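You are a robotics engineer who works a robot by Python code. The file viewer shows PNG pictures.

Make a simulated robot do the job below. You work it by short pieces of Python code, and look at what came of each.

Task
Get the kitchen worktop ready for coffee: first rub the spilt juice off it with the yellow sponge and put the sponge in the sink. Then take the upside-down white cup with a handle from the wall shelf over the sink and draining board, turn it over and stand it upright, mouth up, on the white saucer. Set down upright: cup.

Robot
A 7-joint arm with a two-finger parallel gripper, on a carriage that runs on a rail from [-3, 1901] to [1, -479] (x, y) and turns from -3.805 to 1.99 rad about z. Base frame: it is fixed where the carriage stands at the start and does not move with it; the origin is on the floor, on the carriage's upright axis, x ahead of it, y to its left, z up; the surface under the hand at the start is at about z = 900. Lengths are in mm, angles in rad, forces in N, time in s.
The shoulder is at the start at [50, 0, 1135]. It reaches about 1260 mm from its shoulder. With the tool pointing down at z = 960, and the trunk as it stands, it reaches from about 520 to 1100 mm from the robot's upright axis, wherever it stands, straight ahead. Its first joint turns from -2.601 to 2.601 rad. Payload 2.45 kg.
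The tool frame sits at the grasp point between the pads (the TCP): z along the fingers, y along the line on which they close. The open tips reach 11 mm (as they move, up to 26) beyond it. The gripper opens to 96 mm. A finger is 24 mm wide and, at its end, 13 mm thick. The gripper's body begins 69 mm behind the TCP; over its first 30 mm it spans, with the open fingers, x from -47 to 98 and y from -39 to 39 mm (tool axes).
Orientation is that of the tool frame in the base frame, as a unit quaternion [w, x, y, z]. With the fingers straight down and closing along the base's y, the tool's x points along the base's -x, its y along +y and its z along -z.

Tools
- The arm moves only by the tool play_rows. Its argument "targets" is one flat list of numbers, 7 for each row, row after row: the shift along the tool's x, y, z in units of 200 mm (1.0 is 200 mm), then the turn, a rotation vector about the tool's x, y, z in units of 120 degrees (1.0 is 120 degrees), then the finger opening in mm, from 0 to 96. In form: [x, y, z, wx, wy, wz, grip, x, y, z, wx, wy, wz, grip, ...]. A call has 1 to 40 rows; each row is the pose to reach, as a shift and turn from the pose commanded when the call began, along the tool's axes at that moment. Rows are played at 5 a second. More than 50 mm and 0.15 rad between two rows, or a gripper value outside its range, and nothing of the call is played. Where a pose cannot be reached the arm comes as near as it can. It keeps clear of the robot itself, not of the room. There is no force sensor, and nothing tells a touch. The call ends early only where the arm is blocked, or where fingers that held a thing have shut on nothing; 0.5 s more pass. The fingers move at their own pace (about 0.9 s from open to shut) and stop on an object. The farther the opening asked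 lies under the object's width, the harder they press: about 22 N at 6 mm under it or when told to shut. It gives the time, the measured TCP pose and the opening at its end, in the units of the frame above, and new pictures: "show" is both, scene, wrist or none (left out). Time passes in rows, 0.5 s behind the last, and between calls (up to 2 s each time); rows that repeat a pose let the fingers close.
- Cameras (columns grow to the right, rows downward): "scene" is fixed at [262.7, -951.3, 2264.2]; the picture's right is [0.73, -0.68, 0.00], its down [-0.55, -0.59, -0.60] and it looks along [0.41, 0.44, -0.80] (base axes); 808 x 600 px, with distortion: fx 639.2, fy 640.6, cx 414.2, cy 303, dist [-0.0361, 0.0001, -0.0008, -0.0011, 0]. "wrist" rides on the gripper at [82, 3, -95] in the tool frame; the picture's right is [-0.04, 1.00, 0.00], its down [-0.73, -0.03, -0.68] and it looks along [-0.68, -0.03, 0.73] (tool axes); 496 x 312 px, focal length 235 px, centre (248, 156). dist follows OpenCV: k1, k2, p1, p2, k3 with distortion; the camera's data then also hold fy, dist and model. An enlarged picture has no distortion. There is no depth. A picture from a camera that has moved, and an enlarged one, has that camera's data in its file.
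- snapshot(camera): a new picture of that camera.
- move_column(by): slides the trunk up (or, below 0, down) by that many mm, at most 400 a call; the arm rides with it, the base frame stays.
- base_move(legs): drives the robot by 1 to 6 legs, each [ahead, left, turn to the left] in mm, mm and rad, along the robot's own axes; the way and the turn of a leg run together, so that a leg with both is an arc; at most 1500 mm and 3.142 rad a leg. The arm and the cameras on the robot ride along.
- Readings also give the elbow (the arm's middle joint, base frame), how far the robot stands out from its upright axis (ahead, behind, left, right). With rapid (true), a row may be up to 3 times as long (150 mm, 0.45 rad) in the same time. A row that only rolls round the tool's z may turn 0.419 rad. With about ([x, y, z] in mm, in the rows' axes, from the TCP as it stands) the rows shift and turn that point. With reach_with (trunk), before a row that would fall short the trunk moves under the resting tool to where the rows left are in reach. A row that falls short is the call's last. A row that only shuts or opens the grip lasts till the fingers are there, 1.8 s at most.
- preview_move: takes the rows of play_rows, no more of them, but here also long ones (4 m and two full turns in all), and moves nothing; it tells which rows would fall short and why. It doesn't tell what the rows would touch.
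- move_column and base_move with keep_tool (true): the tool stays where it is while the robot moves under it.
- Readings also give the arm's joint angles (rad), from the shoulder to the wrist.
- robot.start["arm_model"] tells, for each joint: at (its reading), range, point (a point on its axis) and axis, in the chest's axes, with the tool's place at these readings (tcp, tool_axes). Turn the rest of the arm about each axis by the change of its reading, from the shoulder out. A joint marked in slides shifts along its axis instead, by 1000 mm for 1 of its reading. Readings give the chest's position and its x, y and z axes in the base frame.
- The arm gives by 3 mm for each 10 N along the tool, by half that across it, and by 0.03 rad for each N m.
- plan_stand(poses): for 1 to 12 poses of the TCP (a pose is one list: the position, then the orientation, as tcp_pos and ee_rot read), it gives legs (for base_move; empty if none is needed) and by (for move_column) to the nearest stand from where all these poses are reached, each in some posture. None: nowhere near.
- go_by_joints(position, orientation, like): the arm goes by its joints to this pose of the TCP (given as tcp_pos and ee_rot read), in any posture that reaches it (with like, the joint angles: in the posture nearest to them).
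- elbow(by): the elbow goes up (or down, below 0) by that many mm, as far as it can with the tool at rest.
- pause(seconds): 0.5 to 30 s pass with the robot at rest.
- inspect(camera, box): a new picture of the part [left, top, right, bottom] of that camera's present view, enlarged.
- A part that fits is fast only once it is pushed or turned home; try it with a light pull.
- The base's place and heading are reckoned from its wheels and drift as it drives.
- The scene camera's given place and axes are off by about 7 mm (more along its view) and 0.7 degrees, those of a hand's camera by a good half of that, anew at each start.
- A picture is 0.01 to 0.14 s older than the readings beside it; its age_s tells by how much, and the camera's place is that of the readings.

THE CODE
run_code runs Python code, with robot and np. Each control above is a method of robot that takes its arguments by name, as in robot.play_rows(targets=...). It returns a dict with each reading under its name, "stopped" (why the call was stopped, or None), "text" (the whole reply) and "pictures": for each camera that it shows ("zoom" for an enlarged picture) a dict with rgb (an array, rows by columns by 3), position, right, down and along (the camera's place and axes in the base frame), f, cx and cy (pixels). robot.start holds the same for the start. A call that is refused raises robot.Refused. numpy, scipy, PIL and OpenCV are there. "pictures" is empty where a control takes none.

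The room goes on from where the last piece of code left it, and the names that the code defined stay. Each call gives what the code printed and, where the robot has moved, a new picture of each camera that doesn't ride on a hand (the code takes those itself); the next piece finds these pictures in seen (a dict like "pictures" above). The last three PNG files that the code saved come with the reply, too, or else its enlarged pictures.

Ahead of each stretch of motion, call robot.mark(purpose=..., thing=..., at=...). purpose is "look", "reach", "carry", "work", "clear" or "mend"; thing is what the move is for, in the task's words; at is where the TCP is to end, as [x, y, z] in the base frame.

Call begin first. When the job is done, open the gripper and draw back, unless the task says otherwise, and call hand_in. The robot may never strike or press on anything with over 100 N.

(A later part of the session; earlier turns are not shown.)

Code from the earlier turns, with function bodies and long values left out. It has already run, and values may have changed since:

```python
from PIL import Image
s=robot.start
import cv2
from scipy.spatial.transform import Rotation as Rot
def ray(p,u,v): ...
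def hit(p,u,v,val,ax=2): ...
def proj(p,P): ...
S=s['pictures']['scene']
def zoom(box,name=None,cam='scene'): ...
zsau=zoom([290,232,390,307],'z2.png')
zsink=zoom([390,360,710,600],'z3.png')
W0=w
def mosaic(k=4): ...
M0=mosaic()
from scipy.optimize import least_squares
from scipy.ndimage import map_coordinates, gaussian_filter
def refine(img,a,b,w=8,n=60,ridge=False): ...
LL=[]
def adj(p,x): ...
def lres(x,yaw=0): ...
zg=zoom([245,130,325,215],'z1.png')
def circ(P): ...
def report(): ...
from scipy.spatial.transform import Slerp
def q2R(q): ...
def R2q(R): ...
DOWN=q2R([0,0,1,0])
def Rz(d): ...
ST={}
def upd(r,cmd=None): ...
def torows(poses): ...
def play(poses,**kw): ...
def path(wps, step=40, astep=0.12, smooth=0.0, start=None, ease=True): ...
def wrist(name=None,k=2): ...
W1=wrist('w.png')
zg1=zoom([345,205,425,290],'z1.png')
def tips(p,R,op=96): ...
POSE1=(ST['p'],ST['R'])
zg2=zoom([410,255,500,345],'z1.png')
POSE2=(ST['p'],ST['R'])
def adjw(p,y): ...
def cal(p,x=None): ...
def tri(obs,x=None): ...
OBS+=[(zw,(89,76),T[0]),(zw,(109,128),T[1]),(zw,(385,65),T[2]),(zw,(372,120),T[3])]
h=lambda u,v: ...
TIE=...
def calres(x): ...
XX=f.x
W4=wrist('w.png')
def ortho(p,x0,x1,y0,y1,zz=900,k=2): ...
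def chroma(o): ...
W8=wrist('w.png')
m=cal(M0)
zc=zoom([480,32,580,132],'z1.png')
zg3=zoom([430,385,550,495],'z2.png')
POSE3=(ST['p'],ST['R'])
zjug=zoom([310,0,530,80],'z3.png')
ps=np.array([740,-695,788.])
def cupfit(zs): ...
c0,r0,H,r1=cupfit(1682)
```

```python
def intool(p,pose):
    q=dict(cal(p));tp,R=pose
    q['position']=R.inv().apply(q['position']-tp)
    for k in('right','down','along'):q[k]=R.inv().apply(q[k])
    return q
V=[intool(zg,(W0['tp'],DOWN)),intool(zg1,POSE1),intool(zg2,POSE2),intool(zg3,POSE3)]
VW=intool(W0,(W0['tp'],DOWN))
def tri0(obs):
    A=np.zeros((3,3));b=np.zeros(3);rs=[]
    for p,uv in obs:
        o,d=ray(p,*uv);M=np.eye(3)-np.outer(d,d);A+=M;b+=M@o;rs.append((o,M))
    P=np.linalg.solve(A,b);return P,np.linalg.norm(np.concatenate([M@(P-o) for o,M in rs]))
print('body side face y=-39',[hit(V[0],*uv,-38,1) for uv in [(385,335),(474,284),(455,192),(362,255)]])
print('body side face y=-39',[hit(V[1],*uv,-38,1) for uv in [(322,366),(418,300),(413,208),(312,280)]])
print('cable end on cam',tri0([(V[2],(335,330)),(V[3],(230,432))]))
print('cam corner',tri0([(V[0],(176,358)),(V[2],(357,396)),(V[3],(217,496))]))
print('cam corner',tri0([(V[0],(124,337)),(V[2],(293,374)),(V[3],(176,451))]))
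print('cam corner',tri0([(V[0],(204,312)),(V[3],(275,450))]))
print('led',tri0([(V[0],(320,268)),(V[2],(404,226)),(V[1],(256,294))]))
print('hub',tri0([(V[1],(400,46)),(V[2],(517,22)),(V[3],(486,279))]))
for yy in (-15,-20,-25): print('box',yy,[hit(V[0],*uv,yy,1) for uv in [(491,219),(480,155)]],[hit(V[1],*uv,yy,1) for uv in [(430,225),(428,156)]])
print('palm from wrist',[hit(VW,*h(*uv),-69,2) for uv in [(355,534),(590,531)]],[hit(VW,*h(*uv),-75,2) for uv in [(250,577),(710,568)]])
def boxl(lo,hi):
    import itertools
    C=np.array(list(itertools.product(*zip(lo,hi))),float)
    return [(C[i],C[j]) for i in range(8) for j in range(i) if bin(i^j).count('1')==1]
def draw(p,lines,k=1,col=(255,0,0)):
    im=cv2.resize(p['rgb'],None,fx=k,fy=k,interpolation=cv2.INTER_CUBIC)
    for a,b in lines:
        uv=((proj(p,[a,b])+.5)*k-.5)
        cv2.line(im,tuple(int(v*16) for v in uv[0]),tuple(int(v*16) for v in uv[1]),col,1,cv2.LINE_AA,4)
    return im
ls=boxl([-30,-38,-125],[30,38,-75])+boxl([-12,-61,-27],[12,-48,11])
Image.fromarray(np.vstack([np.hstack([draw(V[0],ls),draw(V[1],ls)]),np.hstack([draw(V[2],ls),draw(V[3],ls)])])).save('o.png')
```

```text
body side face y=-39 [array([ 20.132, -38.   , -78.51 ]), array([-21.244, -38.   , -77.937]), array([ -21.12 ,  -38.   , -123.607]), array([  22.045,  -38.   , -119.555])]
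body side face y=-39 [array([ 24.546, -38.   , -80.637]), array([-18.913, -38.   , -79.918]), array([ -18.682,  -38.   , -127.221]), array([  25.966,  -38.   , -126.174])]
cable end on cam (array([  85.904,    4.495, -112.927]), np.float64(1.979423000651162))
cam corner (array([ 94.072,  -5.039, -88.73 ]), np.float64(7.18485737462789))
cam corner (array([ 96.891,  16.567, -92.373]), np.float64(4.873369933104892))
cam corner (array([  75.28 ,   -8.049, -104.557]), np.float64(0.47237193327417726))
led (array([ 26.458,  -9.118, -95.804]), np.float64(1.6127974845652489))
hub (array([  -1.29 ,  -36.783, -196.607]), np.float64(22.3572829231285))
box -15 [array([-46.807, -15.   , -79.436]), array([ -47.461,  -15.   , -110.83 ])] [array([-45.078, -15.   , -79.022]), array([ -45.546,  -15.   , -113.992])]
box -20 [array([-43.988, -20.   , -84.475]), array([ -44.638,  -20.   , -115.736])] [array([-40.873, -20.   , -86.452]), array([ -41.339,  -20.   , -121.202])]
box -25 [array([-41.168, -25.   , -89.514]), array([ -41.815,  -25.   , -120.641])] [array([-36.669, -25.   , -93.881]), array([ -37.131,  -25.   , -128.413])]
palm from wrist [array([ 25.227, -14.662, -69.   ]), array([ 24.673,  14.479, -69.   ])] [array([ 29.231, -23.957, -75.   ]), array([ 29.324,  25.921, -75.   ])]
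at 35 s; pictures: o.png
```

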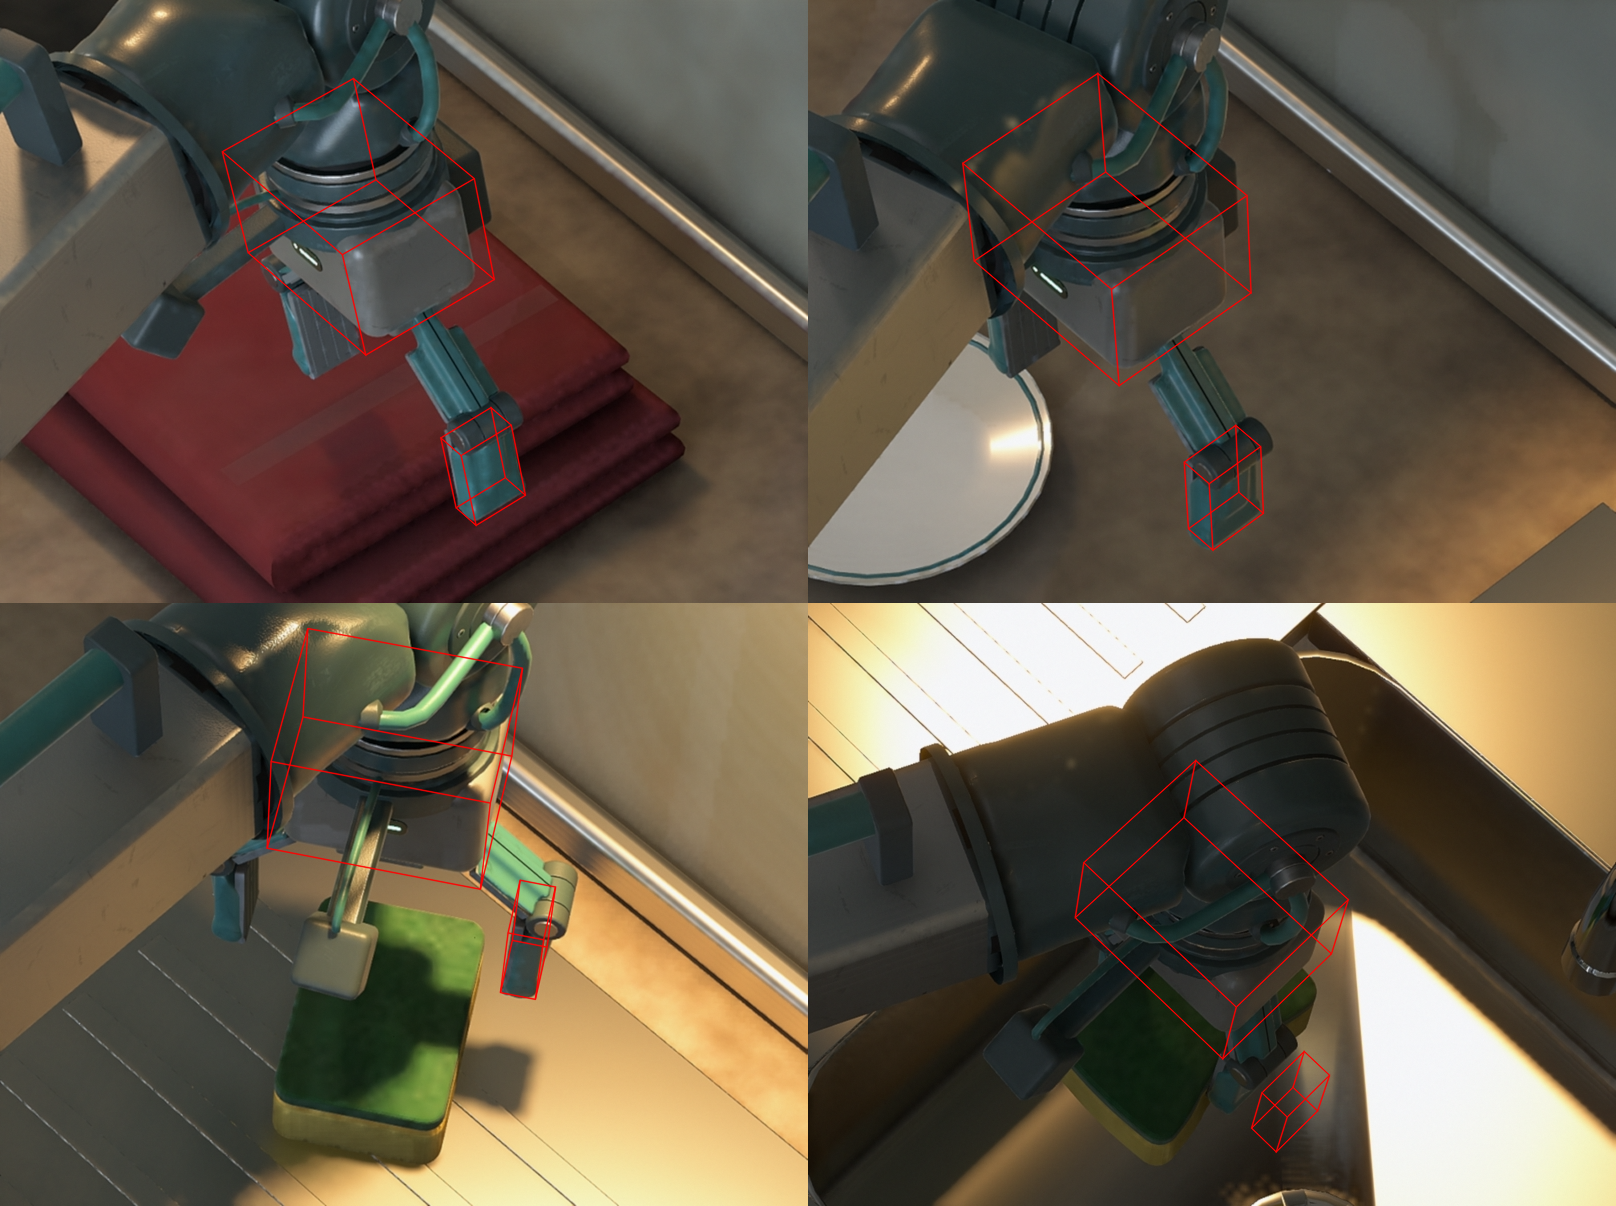

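```python
print('hub',hit(V[1],400,46,-216.6),hit(V[2],517,22,-216.6),hit(V[3],486,279,-216.6))
def side(phi,pitch,camup):
    z=Rz(phi).apply([np.cos(np.radians(pitch)),0,np.sin(np.radians(pitch))])
    y=Rz(phi).apply([0,-1 if camup else 1,0]);x=np.cross(y,z)
    return Rot.from_matrix(np.c_[x,y,z])
AM=s['arm_model']
def fk(q):
    R=Rot.identity();t=np.zeros(3);pts=[]
    for i in range(7):
        a=np.array(AM['axis'][i]);a/=np.linalg.norm(a);p=np.array(AM['point'][i]);d=q[i]-AM['at'][i]
        pts.append(R.apply(p)+t)
        if AM['slides'][i]: t=t+R.apply(a*d*1000)
        else:
            Ri=Rot.from_rotvec(a*d);t=t+R.apply(p-Ri.apply(p));R=R*Ri
    C=Rot.from_matrix(np.array(ST['r']['chest axes']).T);c=np.array(ST['r']['chest position'])
    return c+C.apply(R.apply(AM['tcp'])+t),C*R*Rot.from_matrix(np.array(AM['tool_axes']).T),c+C.apply(pts)
def ik(p,R,q0):
    def f(q):
        a,b,_=fk(q);return np.r_[(a-p)/200,(b*R.inv()).as_rotvec(),(q[2]-q[3])*.1]
    return least_squares(f,q0).x
def iks(P):
    q=np.array(ST['r']['joint angles']);out=[]
    for p,R,g in P: q=ik(np.array(p),R,q);out.append(q)
    return np.array(out)
PHI,TH=40,10
Rg=side(PHI,TH,False);dh=Rz(PHI).apply([1,0,0])
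cg=np.r_[c0,1682+47];pgc=cg-Rg.apply([0,0,10])
pre=pgc-dh*150
sl=Slerp([0,1],Rot.concatenate([DOWN,Rg]))
P0=path([([735,-692,960],DOWN,88),([745,-655,1600],sl(.86),96),(pre,Rg,96)],step=44,astep=.13,smooth=1.2)
print(len(P0),pre);Q=iks(P0)
for (p,R,g),q in list(zip(P0,Q))[::2]: print(p,q,(p+R.apply([[a,b,c] for a in(-13,13) for b in(-68,68) for c in(-30,11)]))[:,0].max())
print(robot.preview_move(targets=torows(P0))['text'])
Rf=side(45,-TH,True)
print(ik(pgc,Rg,Q[-1]),ik(np.array([843,-47,944]),Rf,np.r_[Q[-1][:6],Q[-1][6]-np.sign(Q[-1][6])*np.pi]))
```

```text
hub [ -10.295  -45.564 -216.6  ] [  26.838  -39.759 -216.6  ] [  16.963  -40.103 -216.6  ]
23 [ 785.223 -615.673 1727.264]
[ 739.371 -694.623  809.633] [ 0.435  1.427  0.152  0.152  0.    -1.427 -0.43 ] 752.3711413669265
[ 736.856 -693.113  896.164] [ 0.435  1.541  0.147  0.147  0.    -1.541 -0.429] 749.8557068346325
[ 735.606 -690.463  982.66 ] [ 0.444  1.656  0.143  0.143  0.039 -1.618 -0.451] 750.2287883477335
[ 736.705 -685.693 1069.093] [ 0.482  1.768  0.134  0.134  0.197 -1.597 -0.53 ] 757.645065966665
[ 738.055 -680.697 1155.519] [ 0.524  1.872  0.13   0.13   0.37  -1.581 -0.596] 765.2971562731191
[ 739.405 -675.7   1241.945] [ 0.565  1.962  0.132  0.132  0.554 -1.564 -0.649] 772.6455839575033
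[ 740.756 -670.704 1328.37 ] [ 0.603  2.039  0.138  0.138  0.745 -1.538 -0.693] 779.4161695509164
[ 742.106 -665.707 1414.796] [ 0.634  2.102  0.147  0.147  0.938 -1.5   -0.733] 785.3611476884188
[ 743.457 -660.711 1501.222] [ 0.655  2.153  0.159  0.159  1.131 -1.448 -0.775] 790.2704928677659
[ 747.314 -653.652 1586.882] [ 0.66   2.194  0.173  0.173  1.318 -1.382 -0.826] 796.4884897175366
[ 766.451 -634.027 1667.871] [ 0.624  2.23   0.193  0.193  1.441 -1.301 -0.865] 817.2965992204778
[ 785.223 -615.673 1727.264] [ 0.585  2.253  0.209  0.209  1.524 -1.234 -0.906] 838.9598898343056
every row is in reach
[ 0.39   2.214  0.232  0.232  1.413 -1.077 -0.931] [-0.27   1.344  0.112  0.112  1.621 -0.502  1.417]
at 35 s; pictures: scene
```

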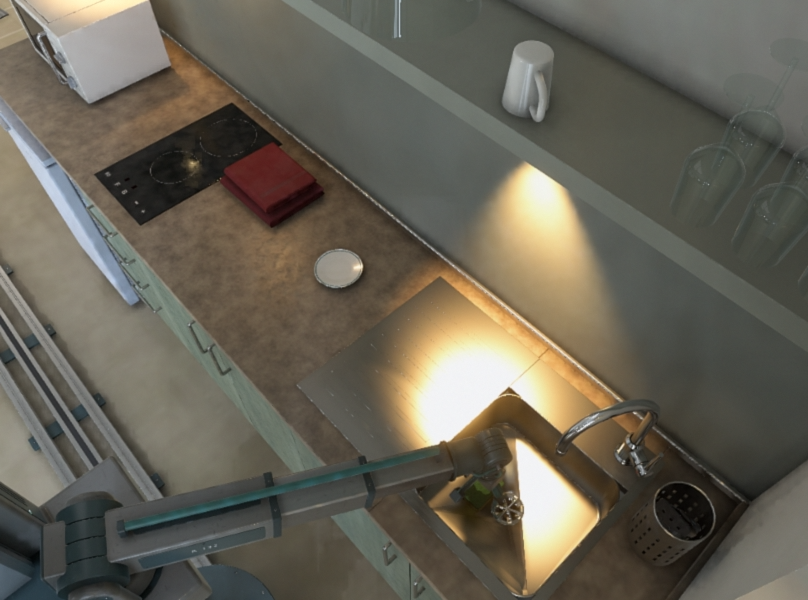

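```python
TH=8;Rg=side(PHI,TH,False);cg=np.r_[c0,1682+46];pgc=cg-Rg.apply([0,0,10]);pre=pgc-dh*160
sl=Slerp([0,1],Rot.concatenate([DOWN,Rg]))
P0=path([([735,-692,960],DOWN,88),([745,-655,1600],sl(.86),96),(pre,Rg,96)],step=44,astep=.13,smooth=1.2)
robot.mark(purpose='reach',thing='white cup',at=[float(v) for v in pgc])
r=play(P0)
W10=wrist('w.png');POSE4=(ST['p'],ST['R'])
uv=proj(cal(S),tips(*POSE4));print(pre,uv)
zg4=zoom([400,90,600,290],'z1.png');print(proj(cal(zg4),tips(*POSE4)))
```

```text
None t 40.5 tcp [777.2, -620.0, 1727.6] [0.709, -0.224, 0.618, 0.256] open 95.4 j [0.6, 2.262, 0.215, 0.208, 1.499, -1.269, -0.89] base [2.2, -380.3, 0.007] chest [1.1, -379.4, 1135.5]
[ 777.52  -622.136 1726.608] [[563.454 161.062]
 [567.111 148.103]
 [487.015 154.276]
 [488.605 141.228]
 [574.189 156.092]]
[[593.955 215.39 ]
 [605.189 176.274]
 [363.346 195.672]
 [368.227 156.376]
 [626.524 200.276]]
at 41 s; pictures: scene, w.png, z1.png
```

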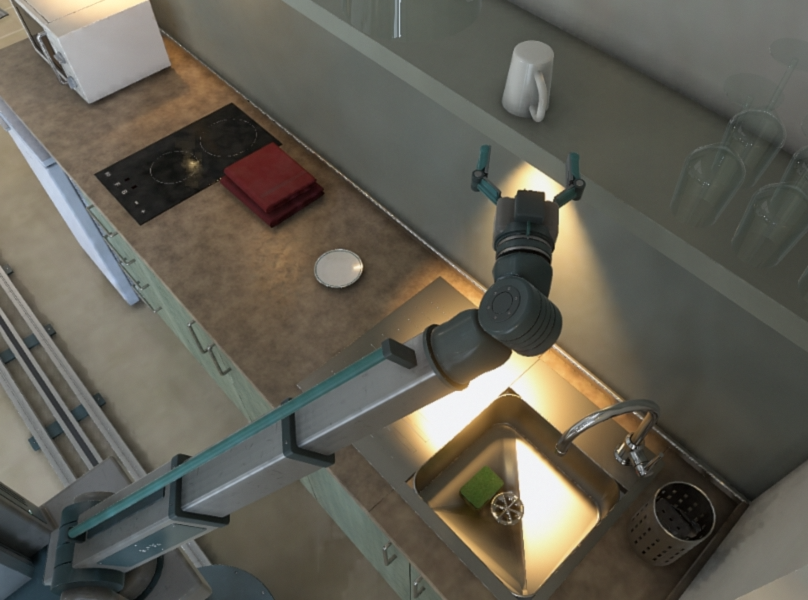

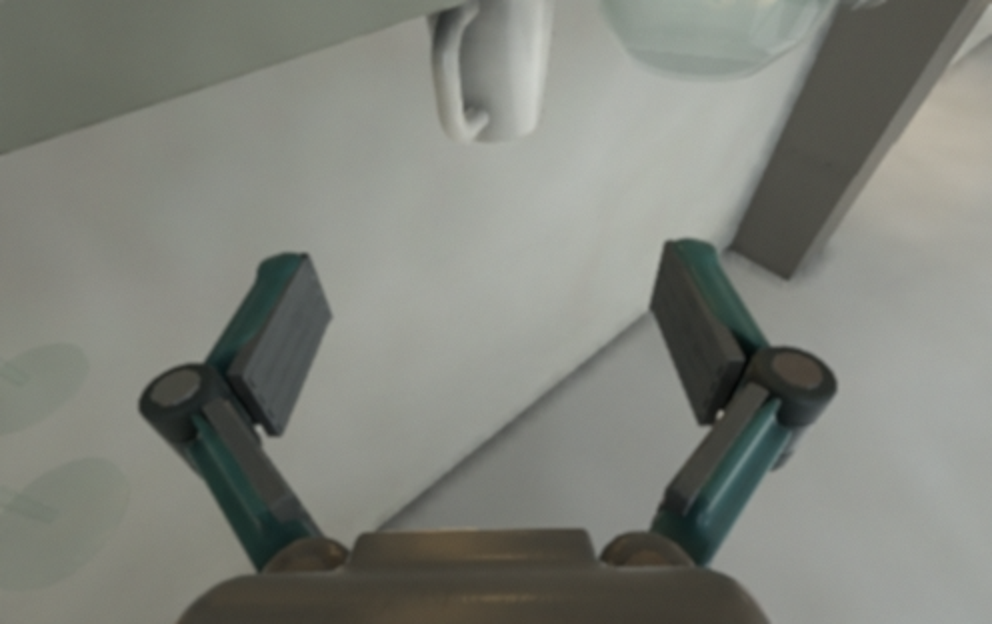

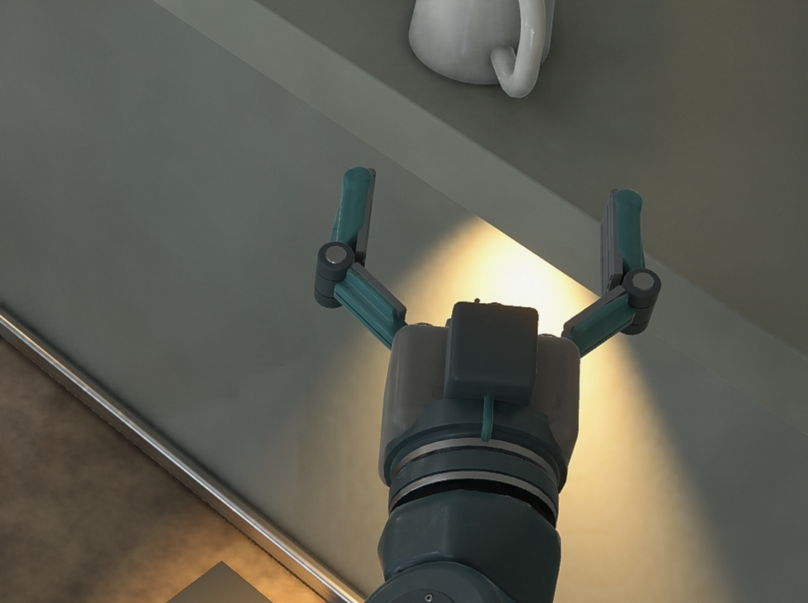

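```python
T=POSE4[0]+POSE4[1].apply([[-11.5,-47.7,11.5],[-11.5,47.7,11.5]])
OBS+=[(zg4,(612,189),T[0]),(zg4,(376,169),T[1])]*2
f=least_squares(calres,XX,x_scale=[.01]*3+[10]*3+[.01]*3+[10]*3+[.01]);XX=f.x;X=XX[:6]
print(np.degrees(XX[:3]),XX[3:6],np.degrees(XX[6:9]),XX[9:12],XX[12],f.fun)
print(tri(TIE[0])[0])
def shelf(Wp,a,b):
    im=gaussian_filter(Wp['rgb'].astype(np.float32),(.7,.7,0));A,B,e=refine(im,a,b,w=3)
    m=cal(M0);o=m['position'];n=np.cross(ray(m,*LL[1][1])[1],ray(m,*LL[1][2])[1]);out=[]
    for uv in (A,B):
        oo,d=ray(cal(Wp),*uv);out.append(oo+d*((o-oo)@n)/(d@n))
    return np.array(out)
E=shelf(W10,h(10,152),h(420,17));print(E)
zs=E[:,2].mean();c0,r0,H,r1=cupfit(zs)
def cuplines(c,zs,az,r0=r0,r1=r1+.5,H=H):
    ls=[];t=np.linspace(0,2*np.pi,33)
    for r_,z_ in ((r0,1),(r1,H)):
        P=np.c_[c[0]+r_*np.cos(t),c[1]+r_*np.sin(t),np.full(33,zs+z_)];ls+=list(zip(P[:-1],P[1:]))
    P=np.r_[c,zs]+Rz(az).apply([[27.5,0,67.5],[42,0,66],[56,0,57],[63,0,39],[58,0,18],[47,0,13],[33,0,16.5]]);ls+=list(zip(P[:-1],P[1:]))
    return ls
zw2=zoom([180,0,320,88],None,'wrist');zw2['tp'],zw2['tR']=POSE4
Image.fromarray(draw(cal(zw2),cuplines(c0,zs,-123),2)).save('o.png')
Image.fromarray(draw(cal(zc),cuplines(c0,zs,-123),1)).save('o2.png')
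```

```text
[-1.267  0.916 -0.156] [ 0.899 -7.737  8.81 ] [-0.345 -0.22  -0.144] [2.312 1.039 1.881] 0.0007916664089138176 [-1.777 -2.066 -0.839 -0.263  3.983 -0.279 -0.358  0.141  0.26   0.188 -0.496  0.875  0.106  0.258 -0.94   0.285  0.795 -0.163  1.403 -0.43  -0.2
 -0.396 -0.606 -0.315  0.04   0.641 -0.154 -0.822 -0.009  0.152  0.012 -0.014 -0.639  0.19  -0.738 -0.569  0.036 -0.556 -0.738 -0.569  0.036 -0.556
  0.286  0.204  0.255 -0.236  0.219 -0.005 -0.05  -0.422 -0.25   0.156  0.353  0.244 -0.156 -0.353 -0.244 -0.393  0.334 -0.048  0.393 -0.334  0.048
  0.257 -0.074  0.098 -0.257  0.074 -0.098 -0.29   0.633  0.143  0.29  -0.633 -0.143  0.847 -0.174 -0.84  -0.754 -0.481 -0.313  0.578  0.26   0.47
  0.132]
[1039.984 -238.918  899.934]
[[ 853.086 -692.086 1683.964]
 [ 852.512 -583.213 1684.116]]
1684.0400153184698 rim [ 909.026 -508.438] 34.02193137361487 top (np.float64(0.5938736029531861), np.float64(83.5), array([ 908.828, -507.879]), np.float64(26.24695645843042)) edge [ 851.667 -437.386 1684.04 ] [ 852.271 -542.694 1684.04 ] [ 851.667 -440.926 1645.451]
at 41 s; pictures: o.png, o2.png
```

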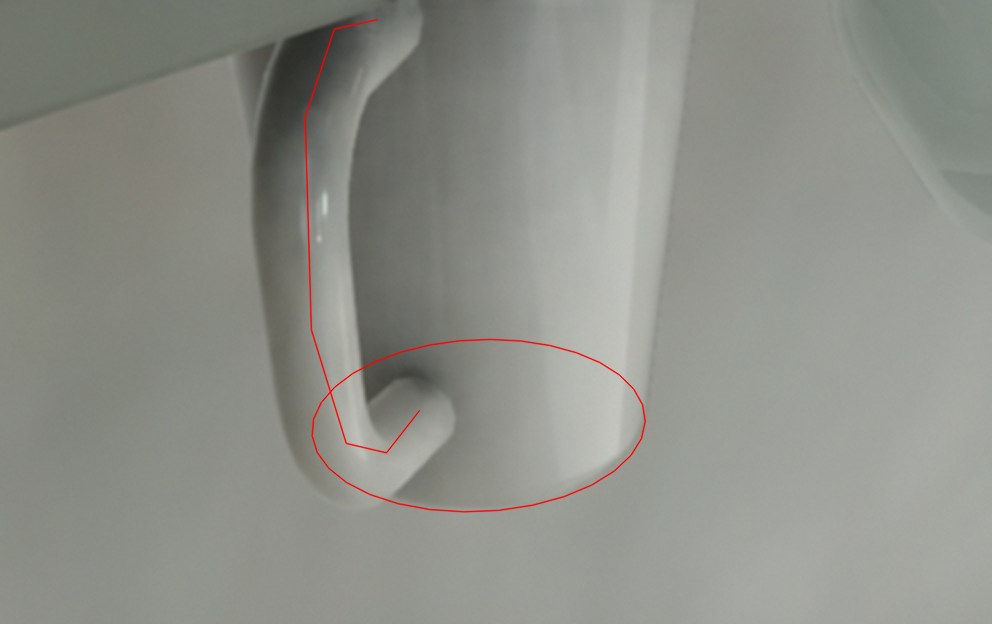

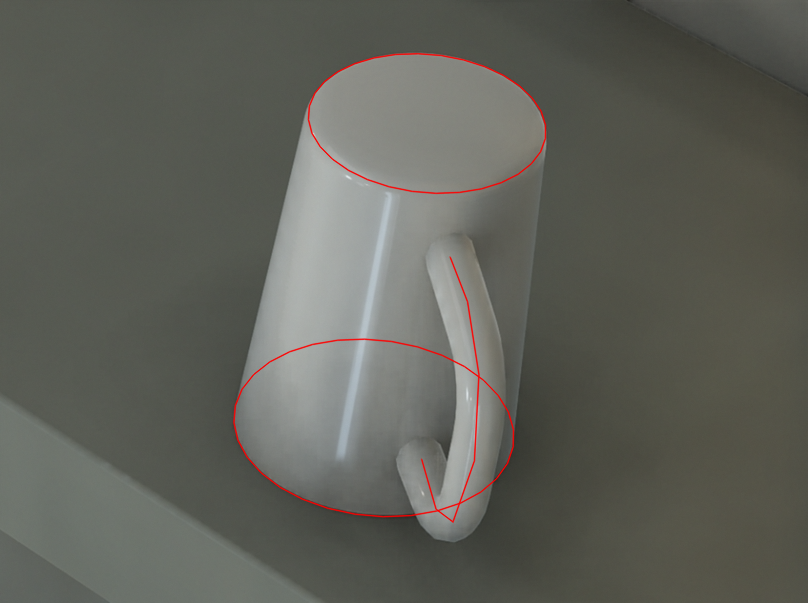

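```python
PHI=41;Rg=side(PHI,TH,False);dh=Rz(PHI).apply([1,0,0]);HS=45;ZC=8
cg=np.r_[c0,zs+HS];pgc=cg-Rg.apply([0,0,ZC]);print(pgc)
ST['cp']=ST['cp']*.4+ST['p']*.6
robot.mark(purpose='reach',thing='white cup',at=[float(v) for v in pgc])
r=play(path([(pgc-dh*70,Rg,96),(pgc,Rg,96)],step=20))
W11=wrist('w.png');POSE5=(ST['p'],ST['R'])
zg5=zoom([455,25,605,175],'z1.png')
```

```text
[ 903.047 -513.636 1727.927]
None t 43.0 tcp [901.8, -513.0, 1727.4] [0.707, -0.23, 0.614, 0.264] open 95.4 j [0.386, 2.218, 0.239, 0.232, 1.391, -1.112, -0.916] base [2.2, -380.3, 0.007] chest [1.2, -379.4, 1135.5]
at 43 s; pictures: scene, w.png, z1.png
```

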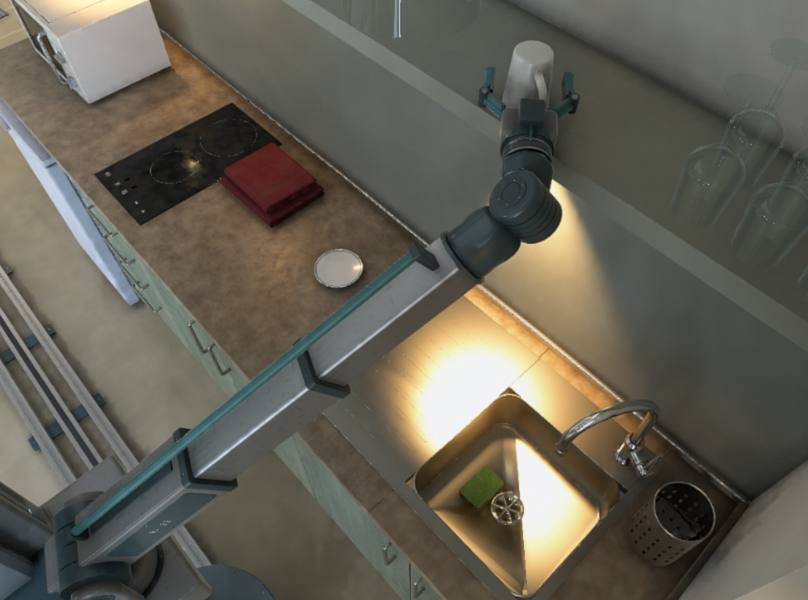

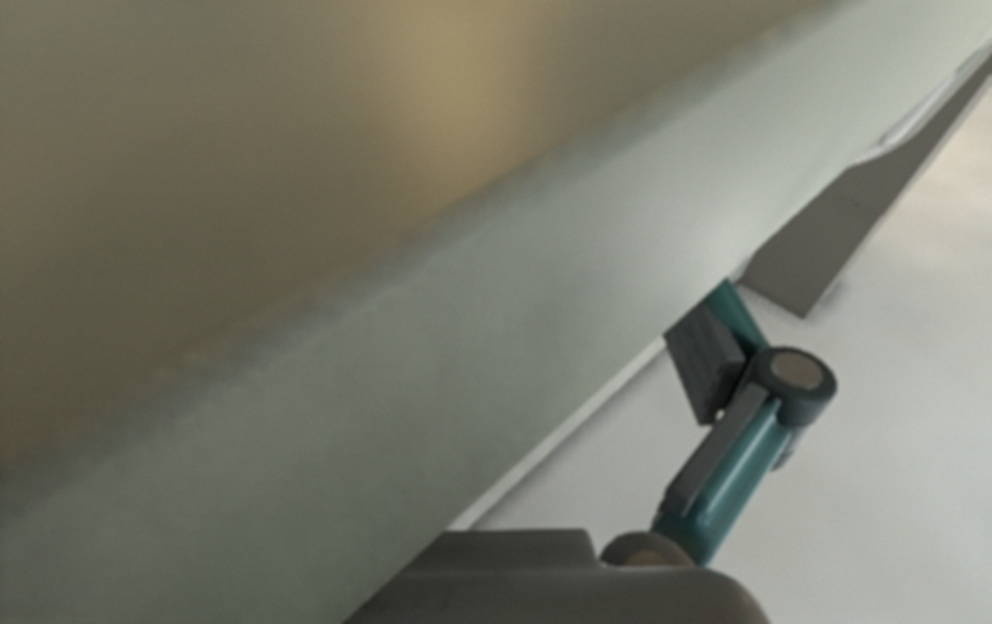

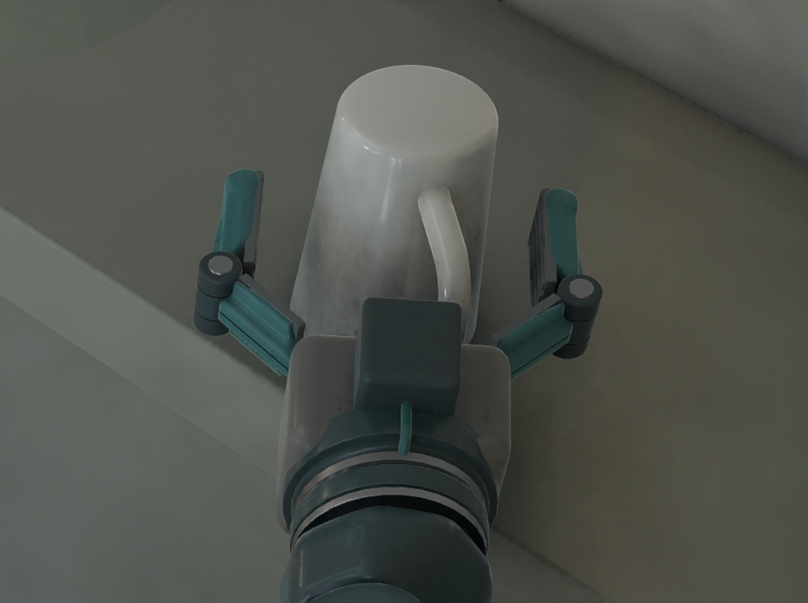

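```python
r=play([(pgc,Rg,45)])
POSE6=(ST['p'],ST['R'])
zg6=zoom([455,25,605,175])
Image.fromarray(draw(cal(zg6),cuplines(c0,zs,-123),2)).save('o.png')
print(shelf(W11,h(470,508),h(660,338)))
```

```text
None t 43.9 tcp [901.8, -512.9, 1727.5] [0.707, -0.23, 0.614, 0.264] open 62.0 j [0.386, 2.218, 0.239, 0.232, 1.391, -1.11, -0.915] base [2.2, -380.3, 0.007] chest [1.2, -379.4, 1135.5]
[[ 854.172 -556.464 1682.357]
 [ 854.062 -522.74  1682.337]]
at 44 s; pictures: scene, o.png
```

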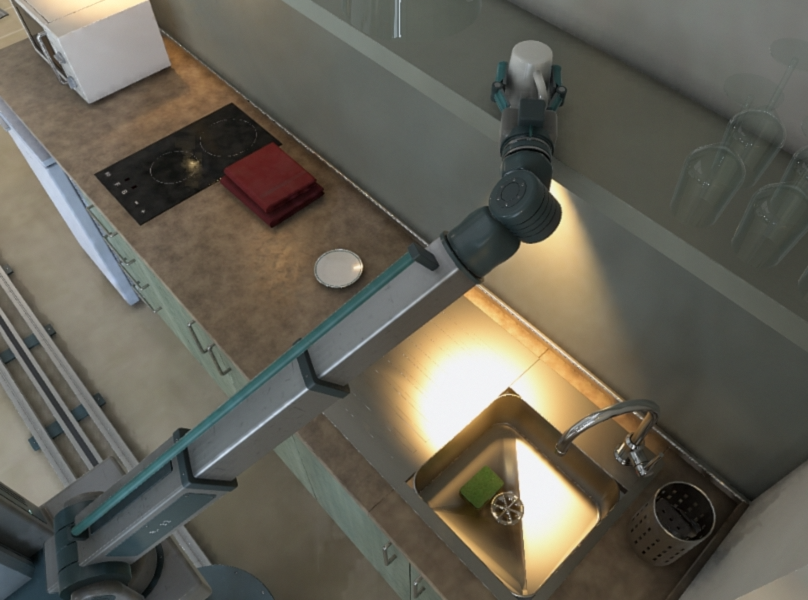

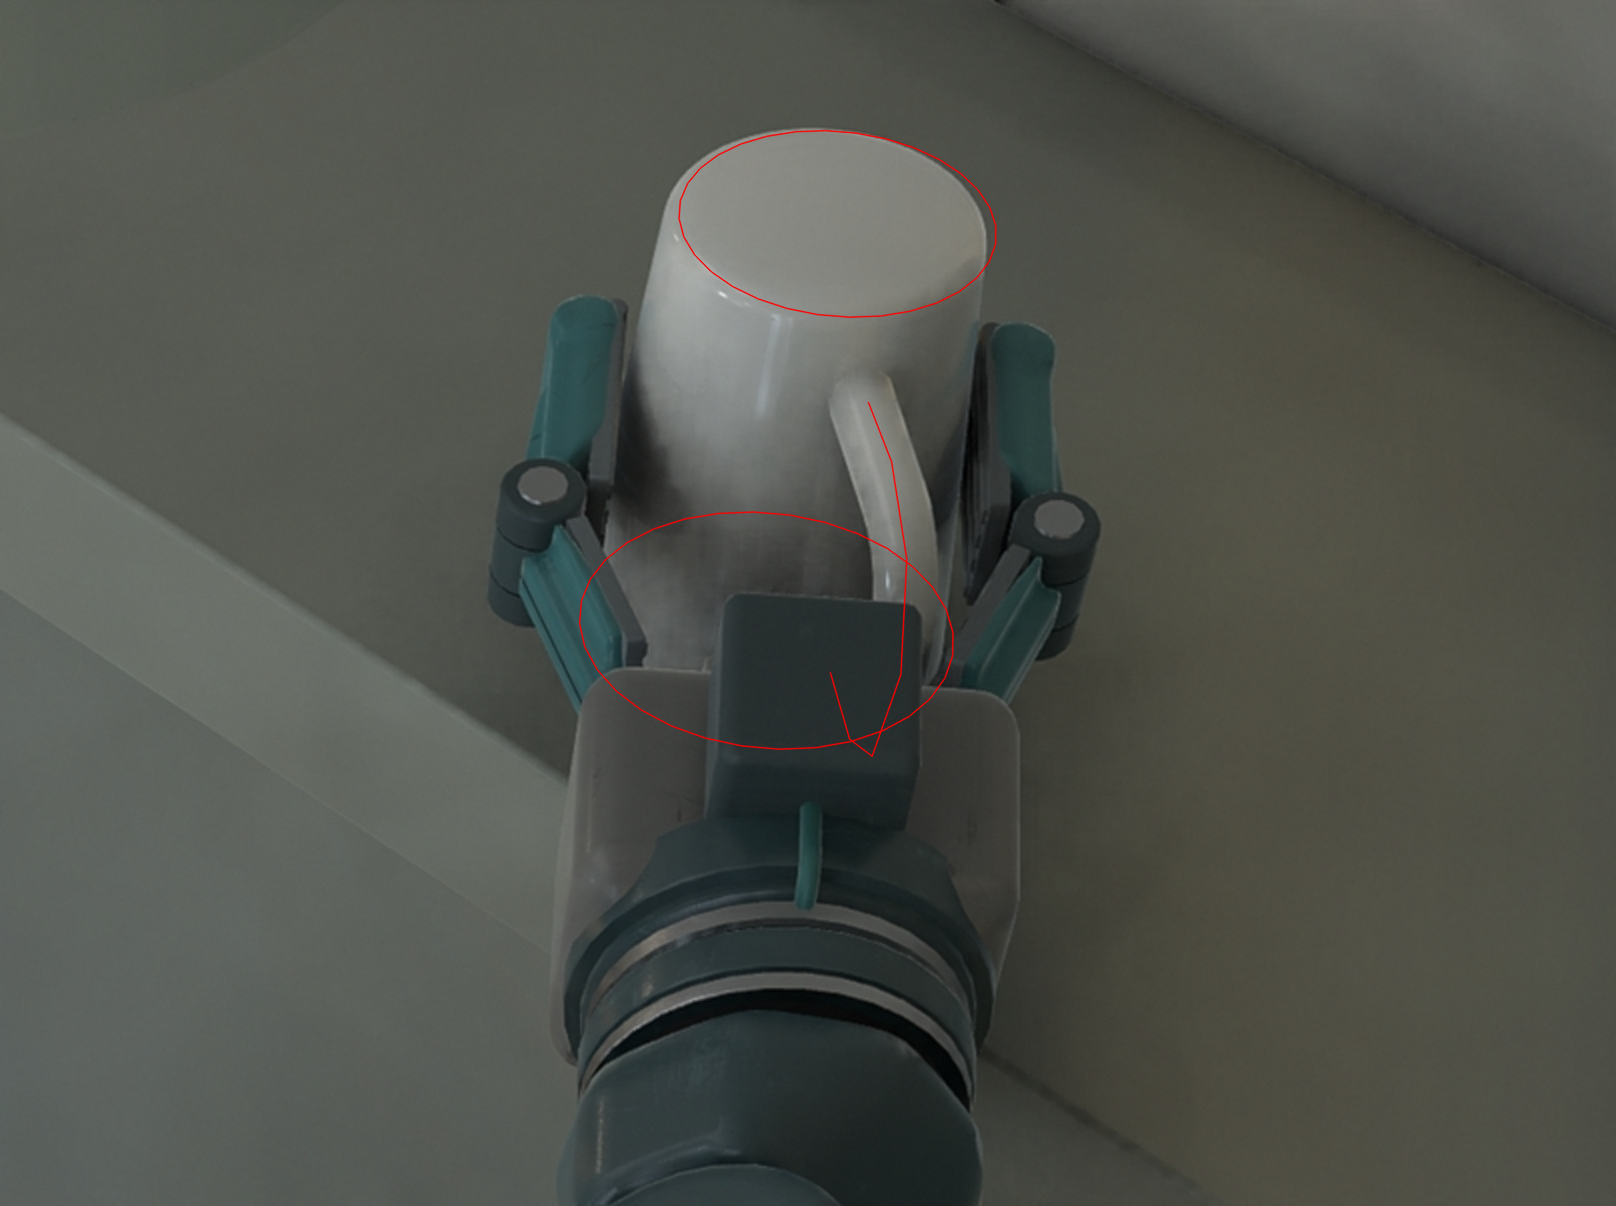

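```python
robot.mark(purpose='carry',thing='white cup',at=[845,-45,946])
out=pgc-dh*160+[0,0,16]
r=play(path([(pgc-dh*3+[0,0,11],Rg,45)],step=8,ease=False)+path([(out,Rg,45)],step=26,start=(pgc-dh*3+[0,0,11],Rg,45)))
POSE7=(ST['p'],ST['R']);W12=wrist()
zg7=zoom([440,90,610,250])
# cup model in tool frame
Lw=cuplines(c0+Rz(PHI).apply([0,2,0])[:2],zs,-123)
Lt=[tuple(POSE6[1].inv().apply(q-POSE6[0]) for q in l) for l in Lw]
Image.fromarray(draw(intool(W12,POSE7),Lt,2)).save('o.png')
Image.fromarray(draw(intool(zg7,POSE7),Lt,1)).save('o2.png')
```

```text
None t 46.5 tcp [783.2, -620.2, 1742.8] [0.707, -0.231, 0.614, 0.265] open 62.0 j [0.597, 2.271, 0.222, 0.215, 1.51, -1.281, -0.881] base [2.2, -380.3, 0.007] chest [1.4, -379.4, 1135.5]
at 47 s; pictures: scene, o.png, o2.png
```

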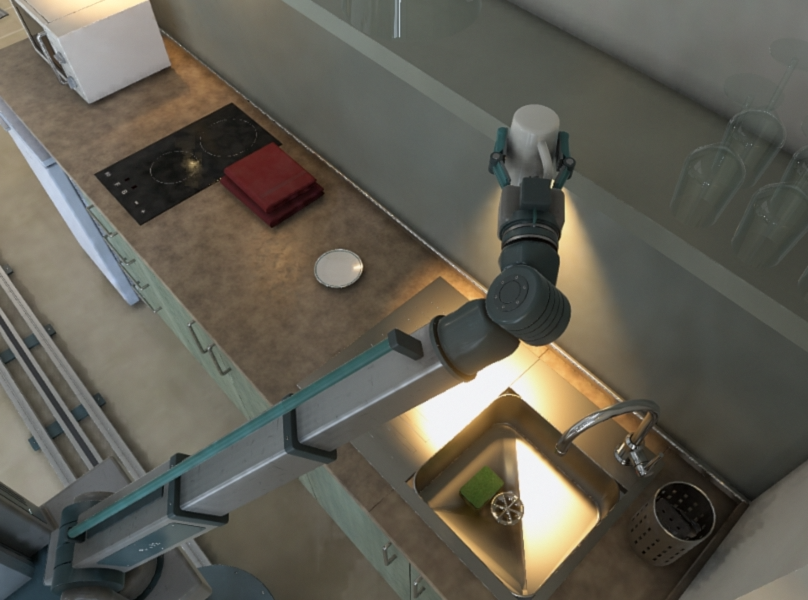

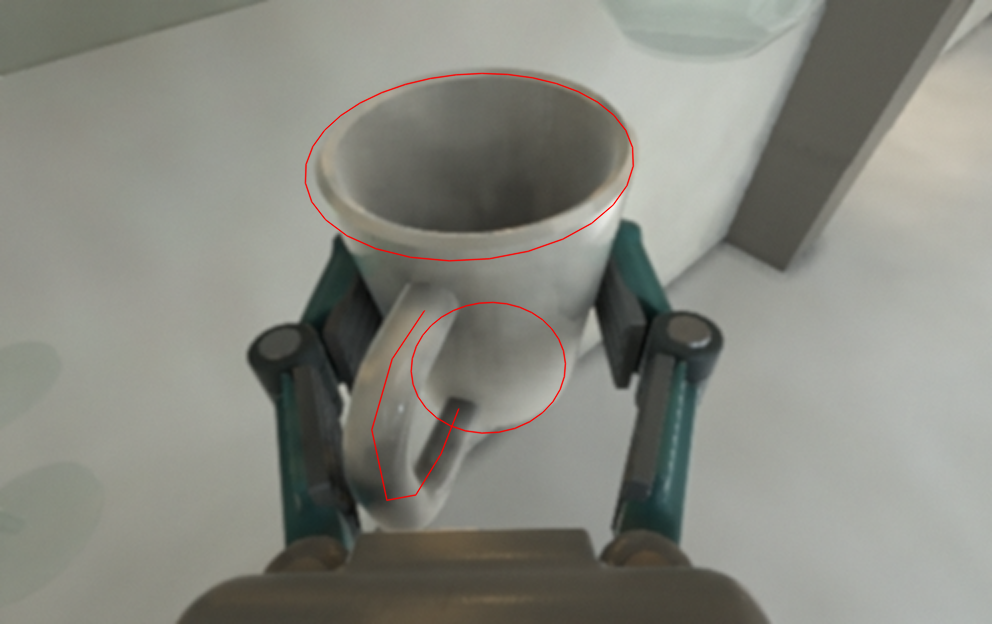

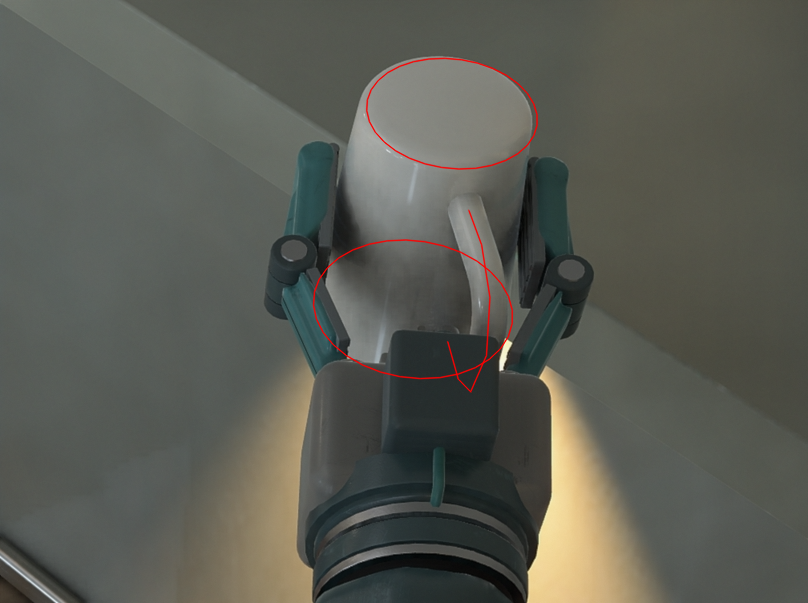

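```python
rimS=[(193,305),(400,137),(585,275),(380,446)]
rimW=[(619,0),(601,90),(615,160),(660,207),(740,224),(850,188),(940,118),(990,47)]
for zz in (908,912,916,920):
    print(zz,circ(np.array([hit(cal(zsau),*uv,zz) for uv in rimS])),circ(np.array([hit(cal(W1),*h(*uv),zz) for uv in rimW])),hit(cal(W4),*h(503,498),zz))
PH2=42;Rf=side(PH2,-TH,True)
above=np.array([842,-47,1000.])
pp=path([([762,-585,1650],Rg,45),([768,-530,1560],Rg,45),([836,-70,1065],Rg,45),(above,Rg,45)],step=32,smooth=1.3)
n=len(pp);wt=np.ones(n);wt[:4]=[0,.2,.5,.8];wt[-4:]=[.8,.5,.2,0];u=np.cumsum(wt)/wt.sum()
P1=[(p,side(PHI+(PH2-PHI)*a,TH*(1-2*a),False)*Rz(180*a),45) for (p,_,_),a in zip(pp,u)]
Q=iks(P1);CP=np.array([q for l in Lt for q in l]+[[a,b,c] for a in(-13,13) for b in(-46,46) for c in(-20,24)])
print(n,np.pi/wt.sum())
for (p,R,g),q in list(zip(P1,Q))[::2]: print(p,q,(p+R.apply(CP)).max(0)[[0,2]])
print(robot.preview_move(targets=torows(P1))['text'])
```

```text
908 (array([852.369, -34.407]), np.float64(66.16229339929704)) (array([851.58 , -35.945]), np.float64(68.74005204032416)) [797.71  -36.858 908.   ]
912 (array([850.644, -37.116]), np.float64(65.96841263851185)) (array([850.441, -38.254]), np.float64(67.25157045456332)) [789.235 -36.699 912.   ]
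916 (array([848.919, -39.826]), np.float64(65.77453187772856)) (array([849.302, -40.563]), np.float64(65.76308886878674)) [780.76 -36.54 916.  ]
920 (array([847.193, -42.535]), np.float64(65.58065111694265)) (array([848.163, -42.872]), np.float64(64.27460728301946)) [772.285 -36.381 920.   ]
31 0.1208304866765305
[ 779.118 -613.347 1729.229] [ 0.591  2.264  0.211  0.211  1.506 -1.274 -0.887] [ 828.599 1769.296]
[ 767.227 -591.709 1670.661] [ 0.574  2.228  0.185  0.185  1.501 -1.264 -0.838] [ 816.214 1712.821]
[ 764.362 -563.357 1614.586] [ 0.54   2.189  0.163  0.163  1.477 -1.245 -0.654] [ 813.852 1660.777]
[ 768.474 -528.398 1561.704] [ 0.489  2.146  0.143  0.143  1.444 -1.212 -0.445] [ 817.677 1609.886]
[ 774.345 -487.081 1513.815] [ 0.426  2.105  0.127  0.127  1.405 -1.166 -0.232] [ 823.585 1561.233]
[ 780.725 -443.922 1467.373] [ 0.357  2.06   0.112  0.112  1.367 -1.111 -0.019] [ 832.361 1514.57 ]
[ 787.105 -400.763 1420.93 ] [ 0.286  2.009  0.099  0.099  1.333 -1.049  0.192] [ 839.902 1469.342]
[ 793.485 -357.604 1374.487] [ 0.213  1.953  0.089  0.089  1.306 -0.981  0.4  ] [ 846.675 1421.317]
[ 799.865 -314.446 1328.045] [ 0.139  1.891  0.082  0.082  1.287 -0.909  0.605] [ 853.062 1375.951]
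[ 806.245 -271.287 1281.602] [ 0.066  1.825  0.077  0.077  1.278 -0.832  0.807] [ 858.946 1330.712]
[ 812.625 -228.128 1235.159] [-0.006  1.756  0.075  0.075  1.279 -0.753  1.004] [ 863.781 1288.768]
[ 819.005 -184.969 1188.717] [-0.077  1.687  0.076  0.076  1.292 -0.675  1.197] [ 867.402 1243.693]
[ 825.385 -141.81  1142.274] [-0.146  1.617  0.081  0.081  1.318 -0.597  1.384] [ 875.253 1195.367]
[ 831.765  -98.651 1095.831] [-0.212  1.551  0.088  0.088  1.358 -0.524  1.564] [ 880.876 1143.907]
[ 837.812  -64.03  1044.183] [-0.262  1.476  0.096  0.096  1.452 -0.464  1.61 ] [ 887.475 1087.453]
[ 842.  -47. 1000.] [-0.285  1.412  0.104  0.104  1.58  -0.438  1.495] [ 891.786 1042.504]
would fall short: row 30, 31 (row 30: joint 7 at its end (1 is at the shoulder); short by 12.0 mm and 2.094 rad; another posture of the arm reaches the last pose; with reach_with the robot looks for a place from which the rows are in reach)
at 47 s; pictures: scene
```

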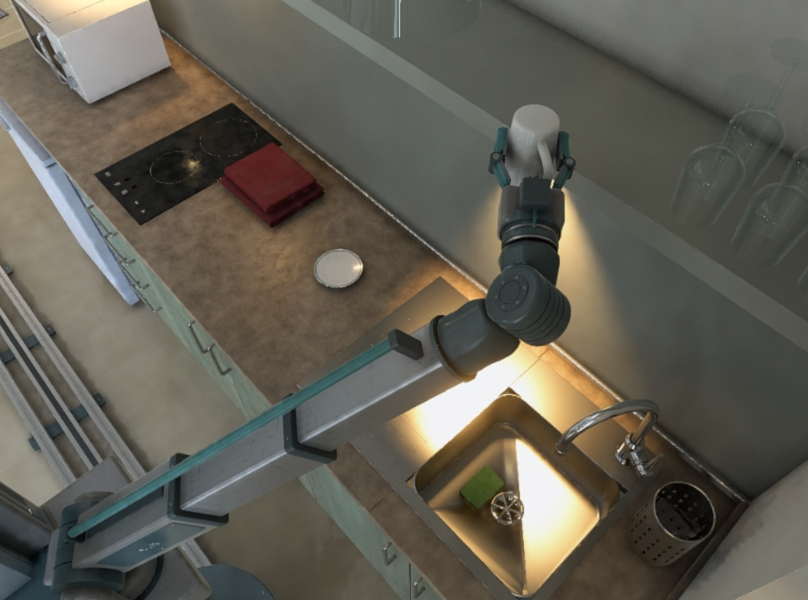

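```python
def torows(poses):
    rows=[];last=np.zeros(3)
    for p,R,g in poses:
        v=(ST['cR'].inv()*R).as_rotvec();a=np.linalg.norm(v)
        if a>1:
            v2=v*(a-2*np.pi)/a
            if np.linalg.norm(v2-last)<np.linalg.norm(v-last): v=v2
        last=v
        rows+=list(ST['cR'].inv().apply(np.array(p)-ST['cp'])/200)+list(v/np.radians(120))+[g]
    return [float(v) for v in rows]
t=robot.preview_move(targets=torows(P1))['text'];print(t)
if t.startswith('every'):
    robot.mark(purpose='carry',thing='white cup',at=[843,-45,946])
    r=play(P1)
    POSE8=(ST['p'],ST['R']);W13=wrist()
    zg8=zoom([250,195,400,345],'z1.png')
    Image.fromarray(draw(intool(W13,POSE8),Lt,2)).save('o.png')
    Image.fromarray(draw(intool(zg8,POSE8),Lt,2)).save('o2.png')
```

```text
every row is in reach
None t 53.3 tcp [842.9, -48.8, 1000.2] [-0.233, 0.703, 0.271, 0.615] open 62.0 j [-0.279, 1.412, 0.106, 0.101, 1.583, -0.442, 1.485] base [2.2, -380.3, 0.007] chest [1.3, -379.4, 1135.5]
at 53 s; pictures: scene, z1.png, o.png, o2.png
```

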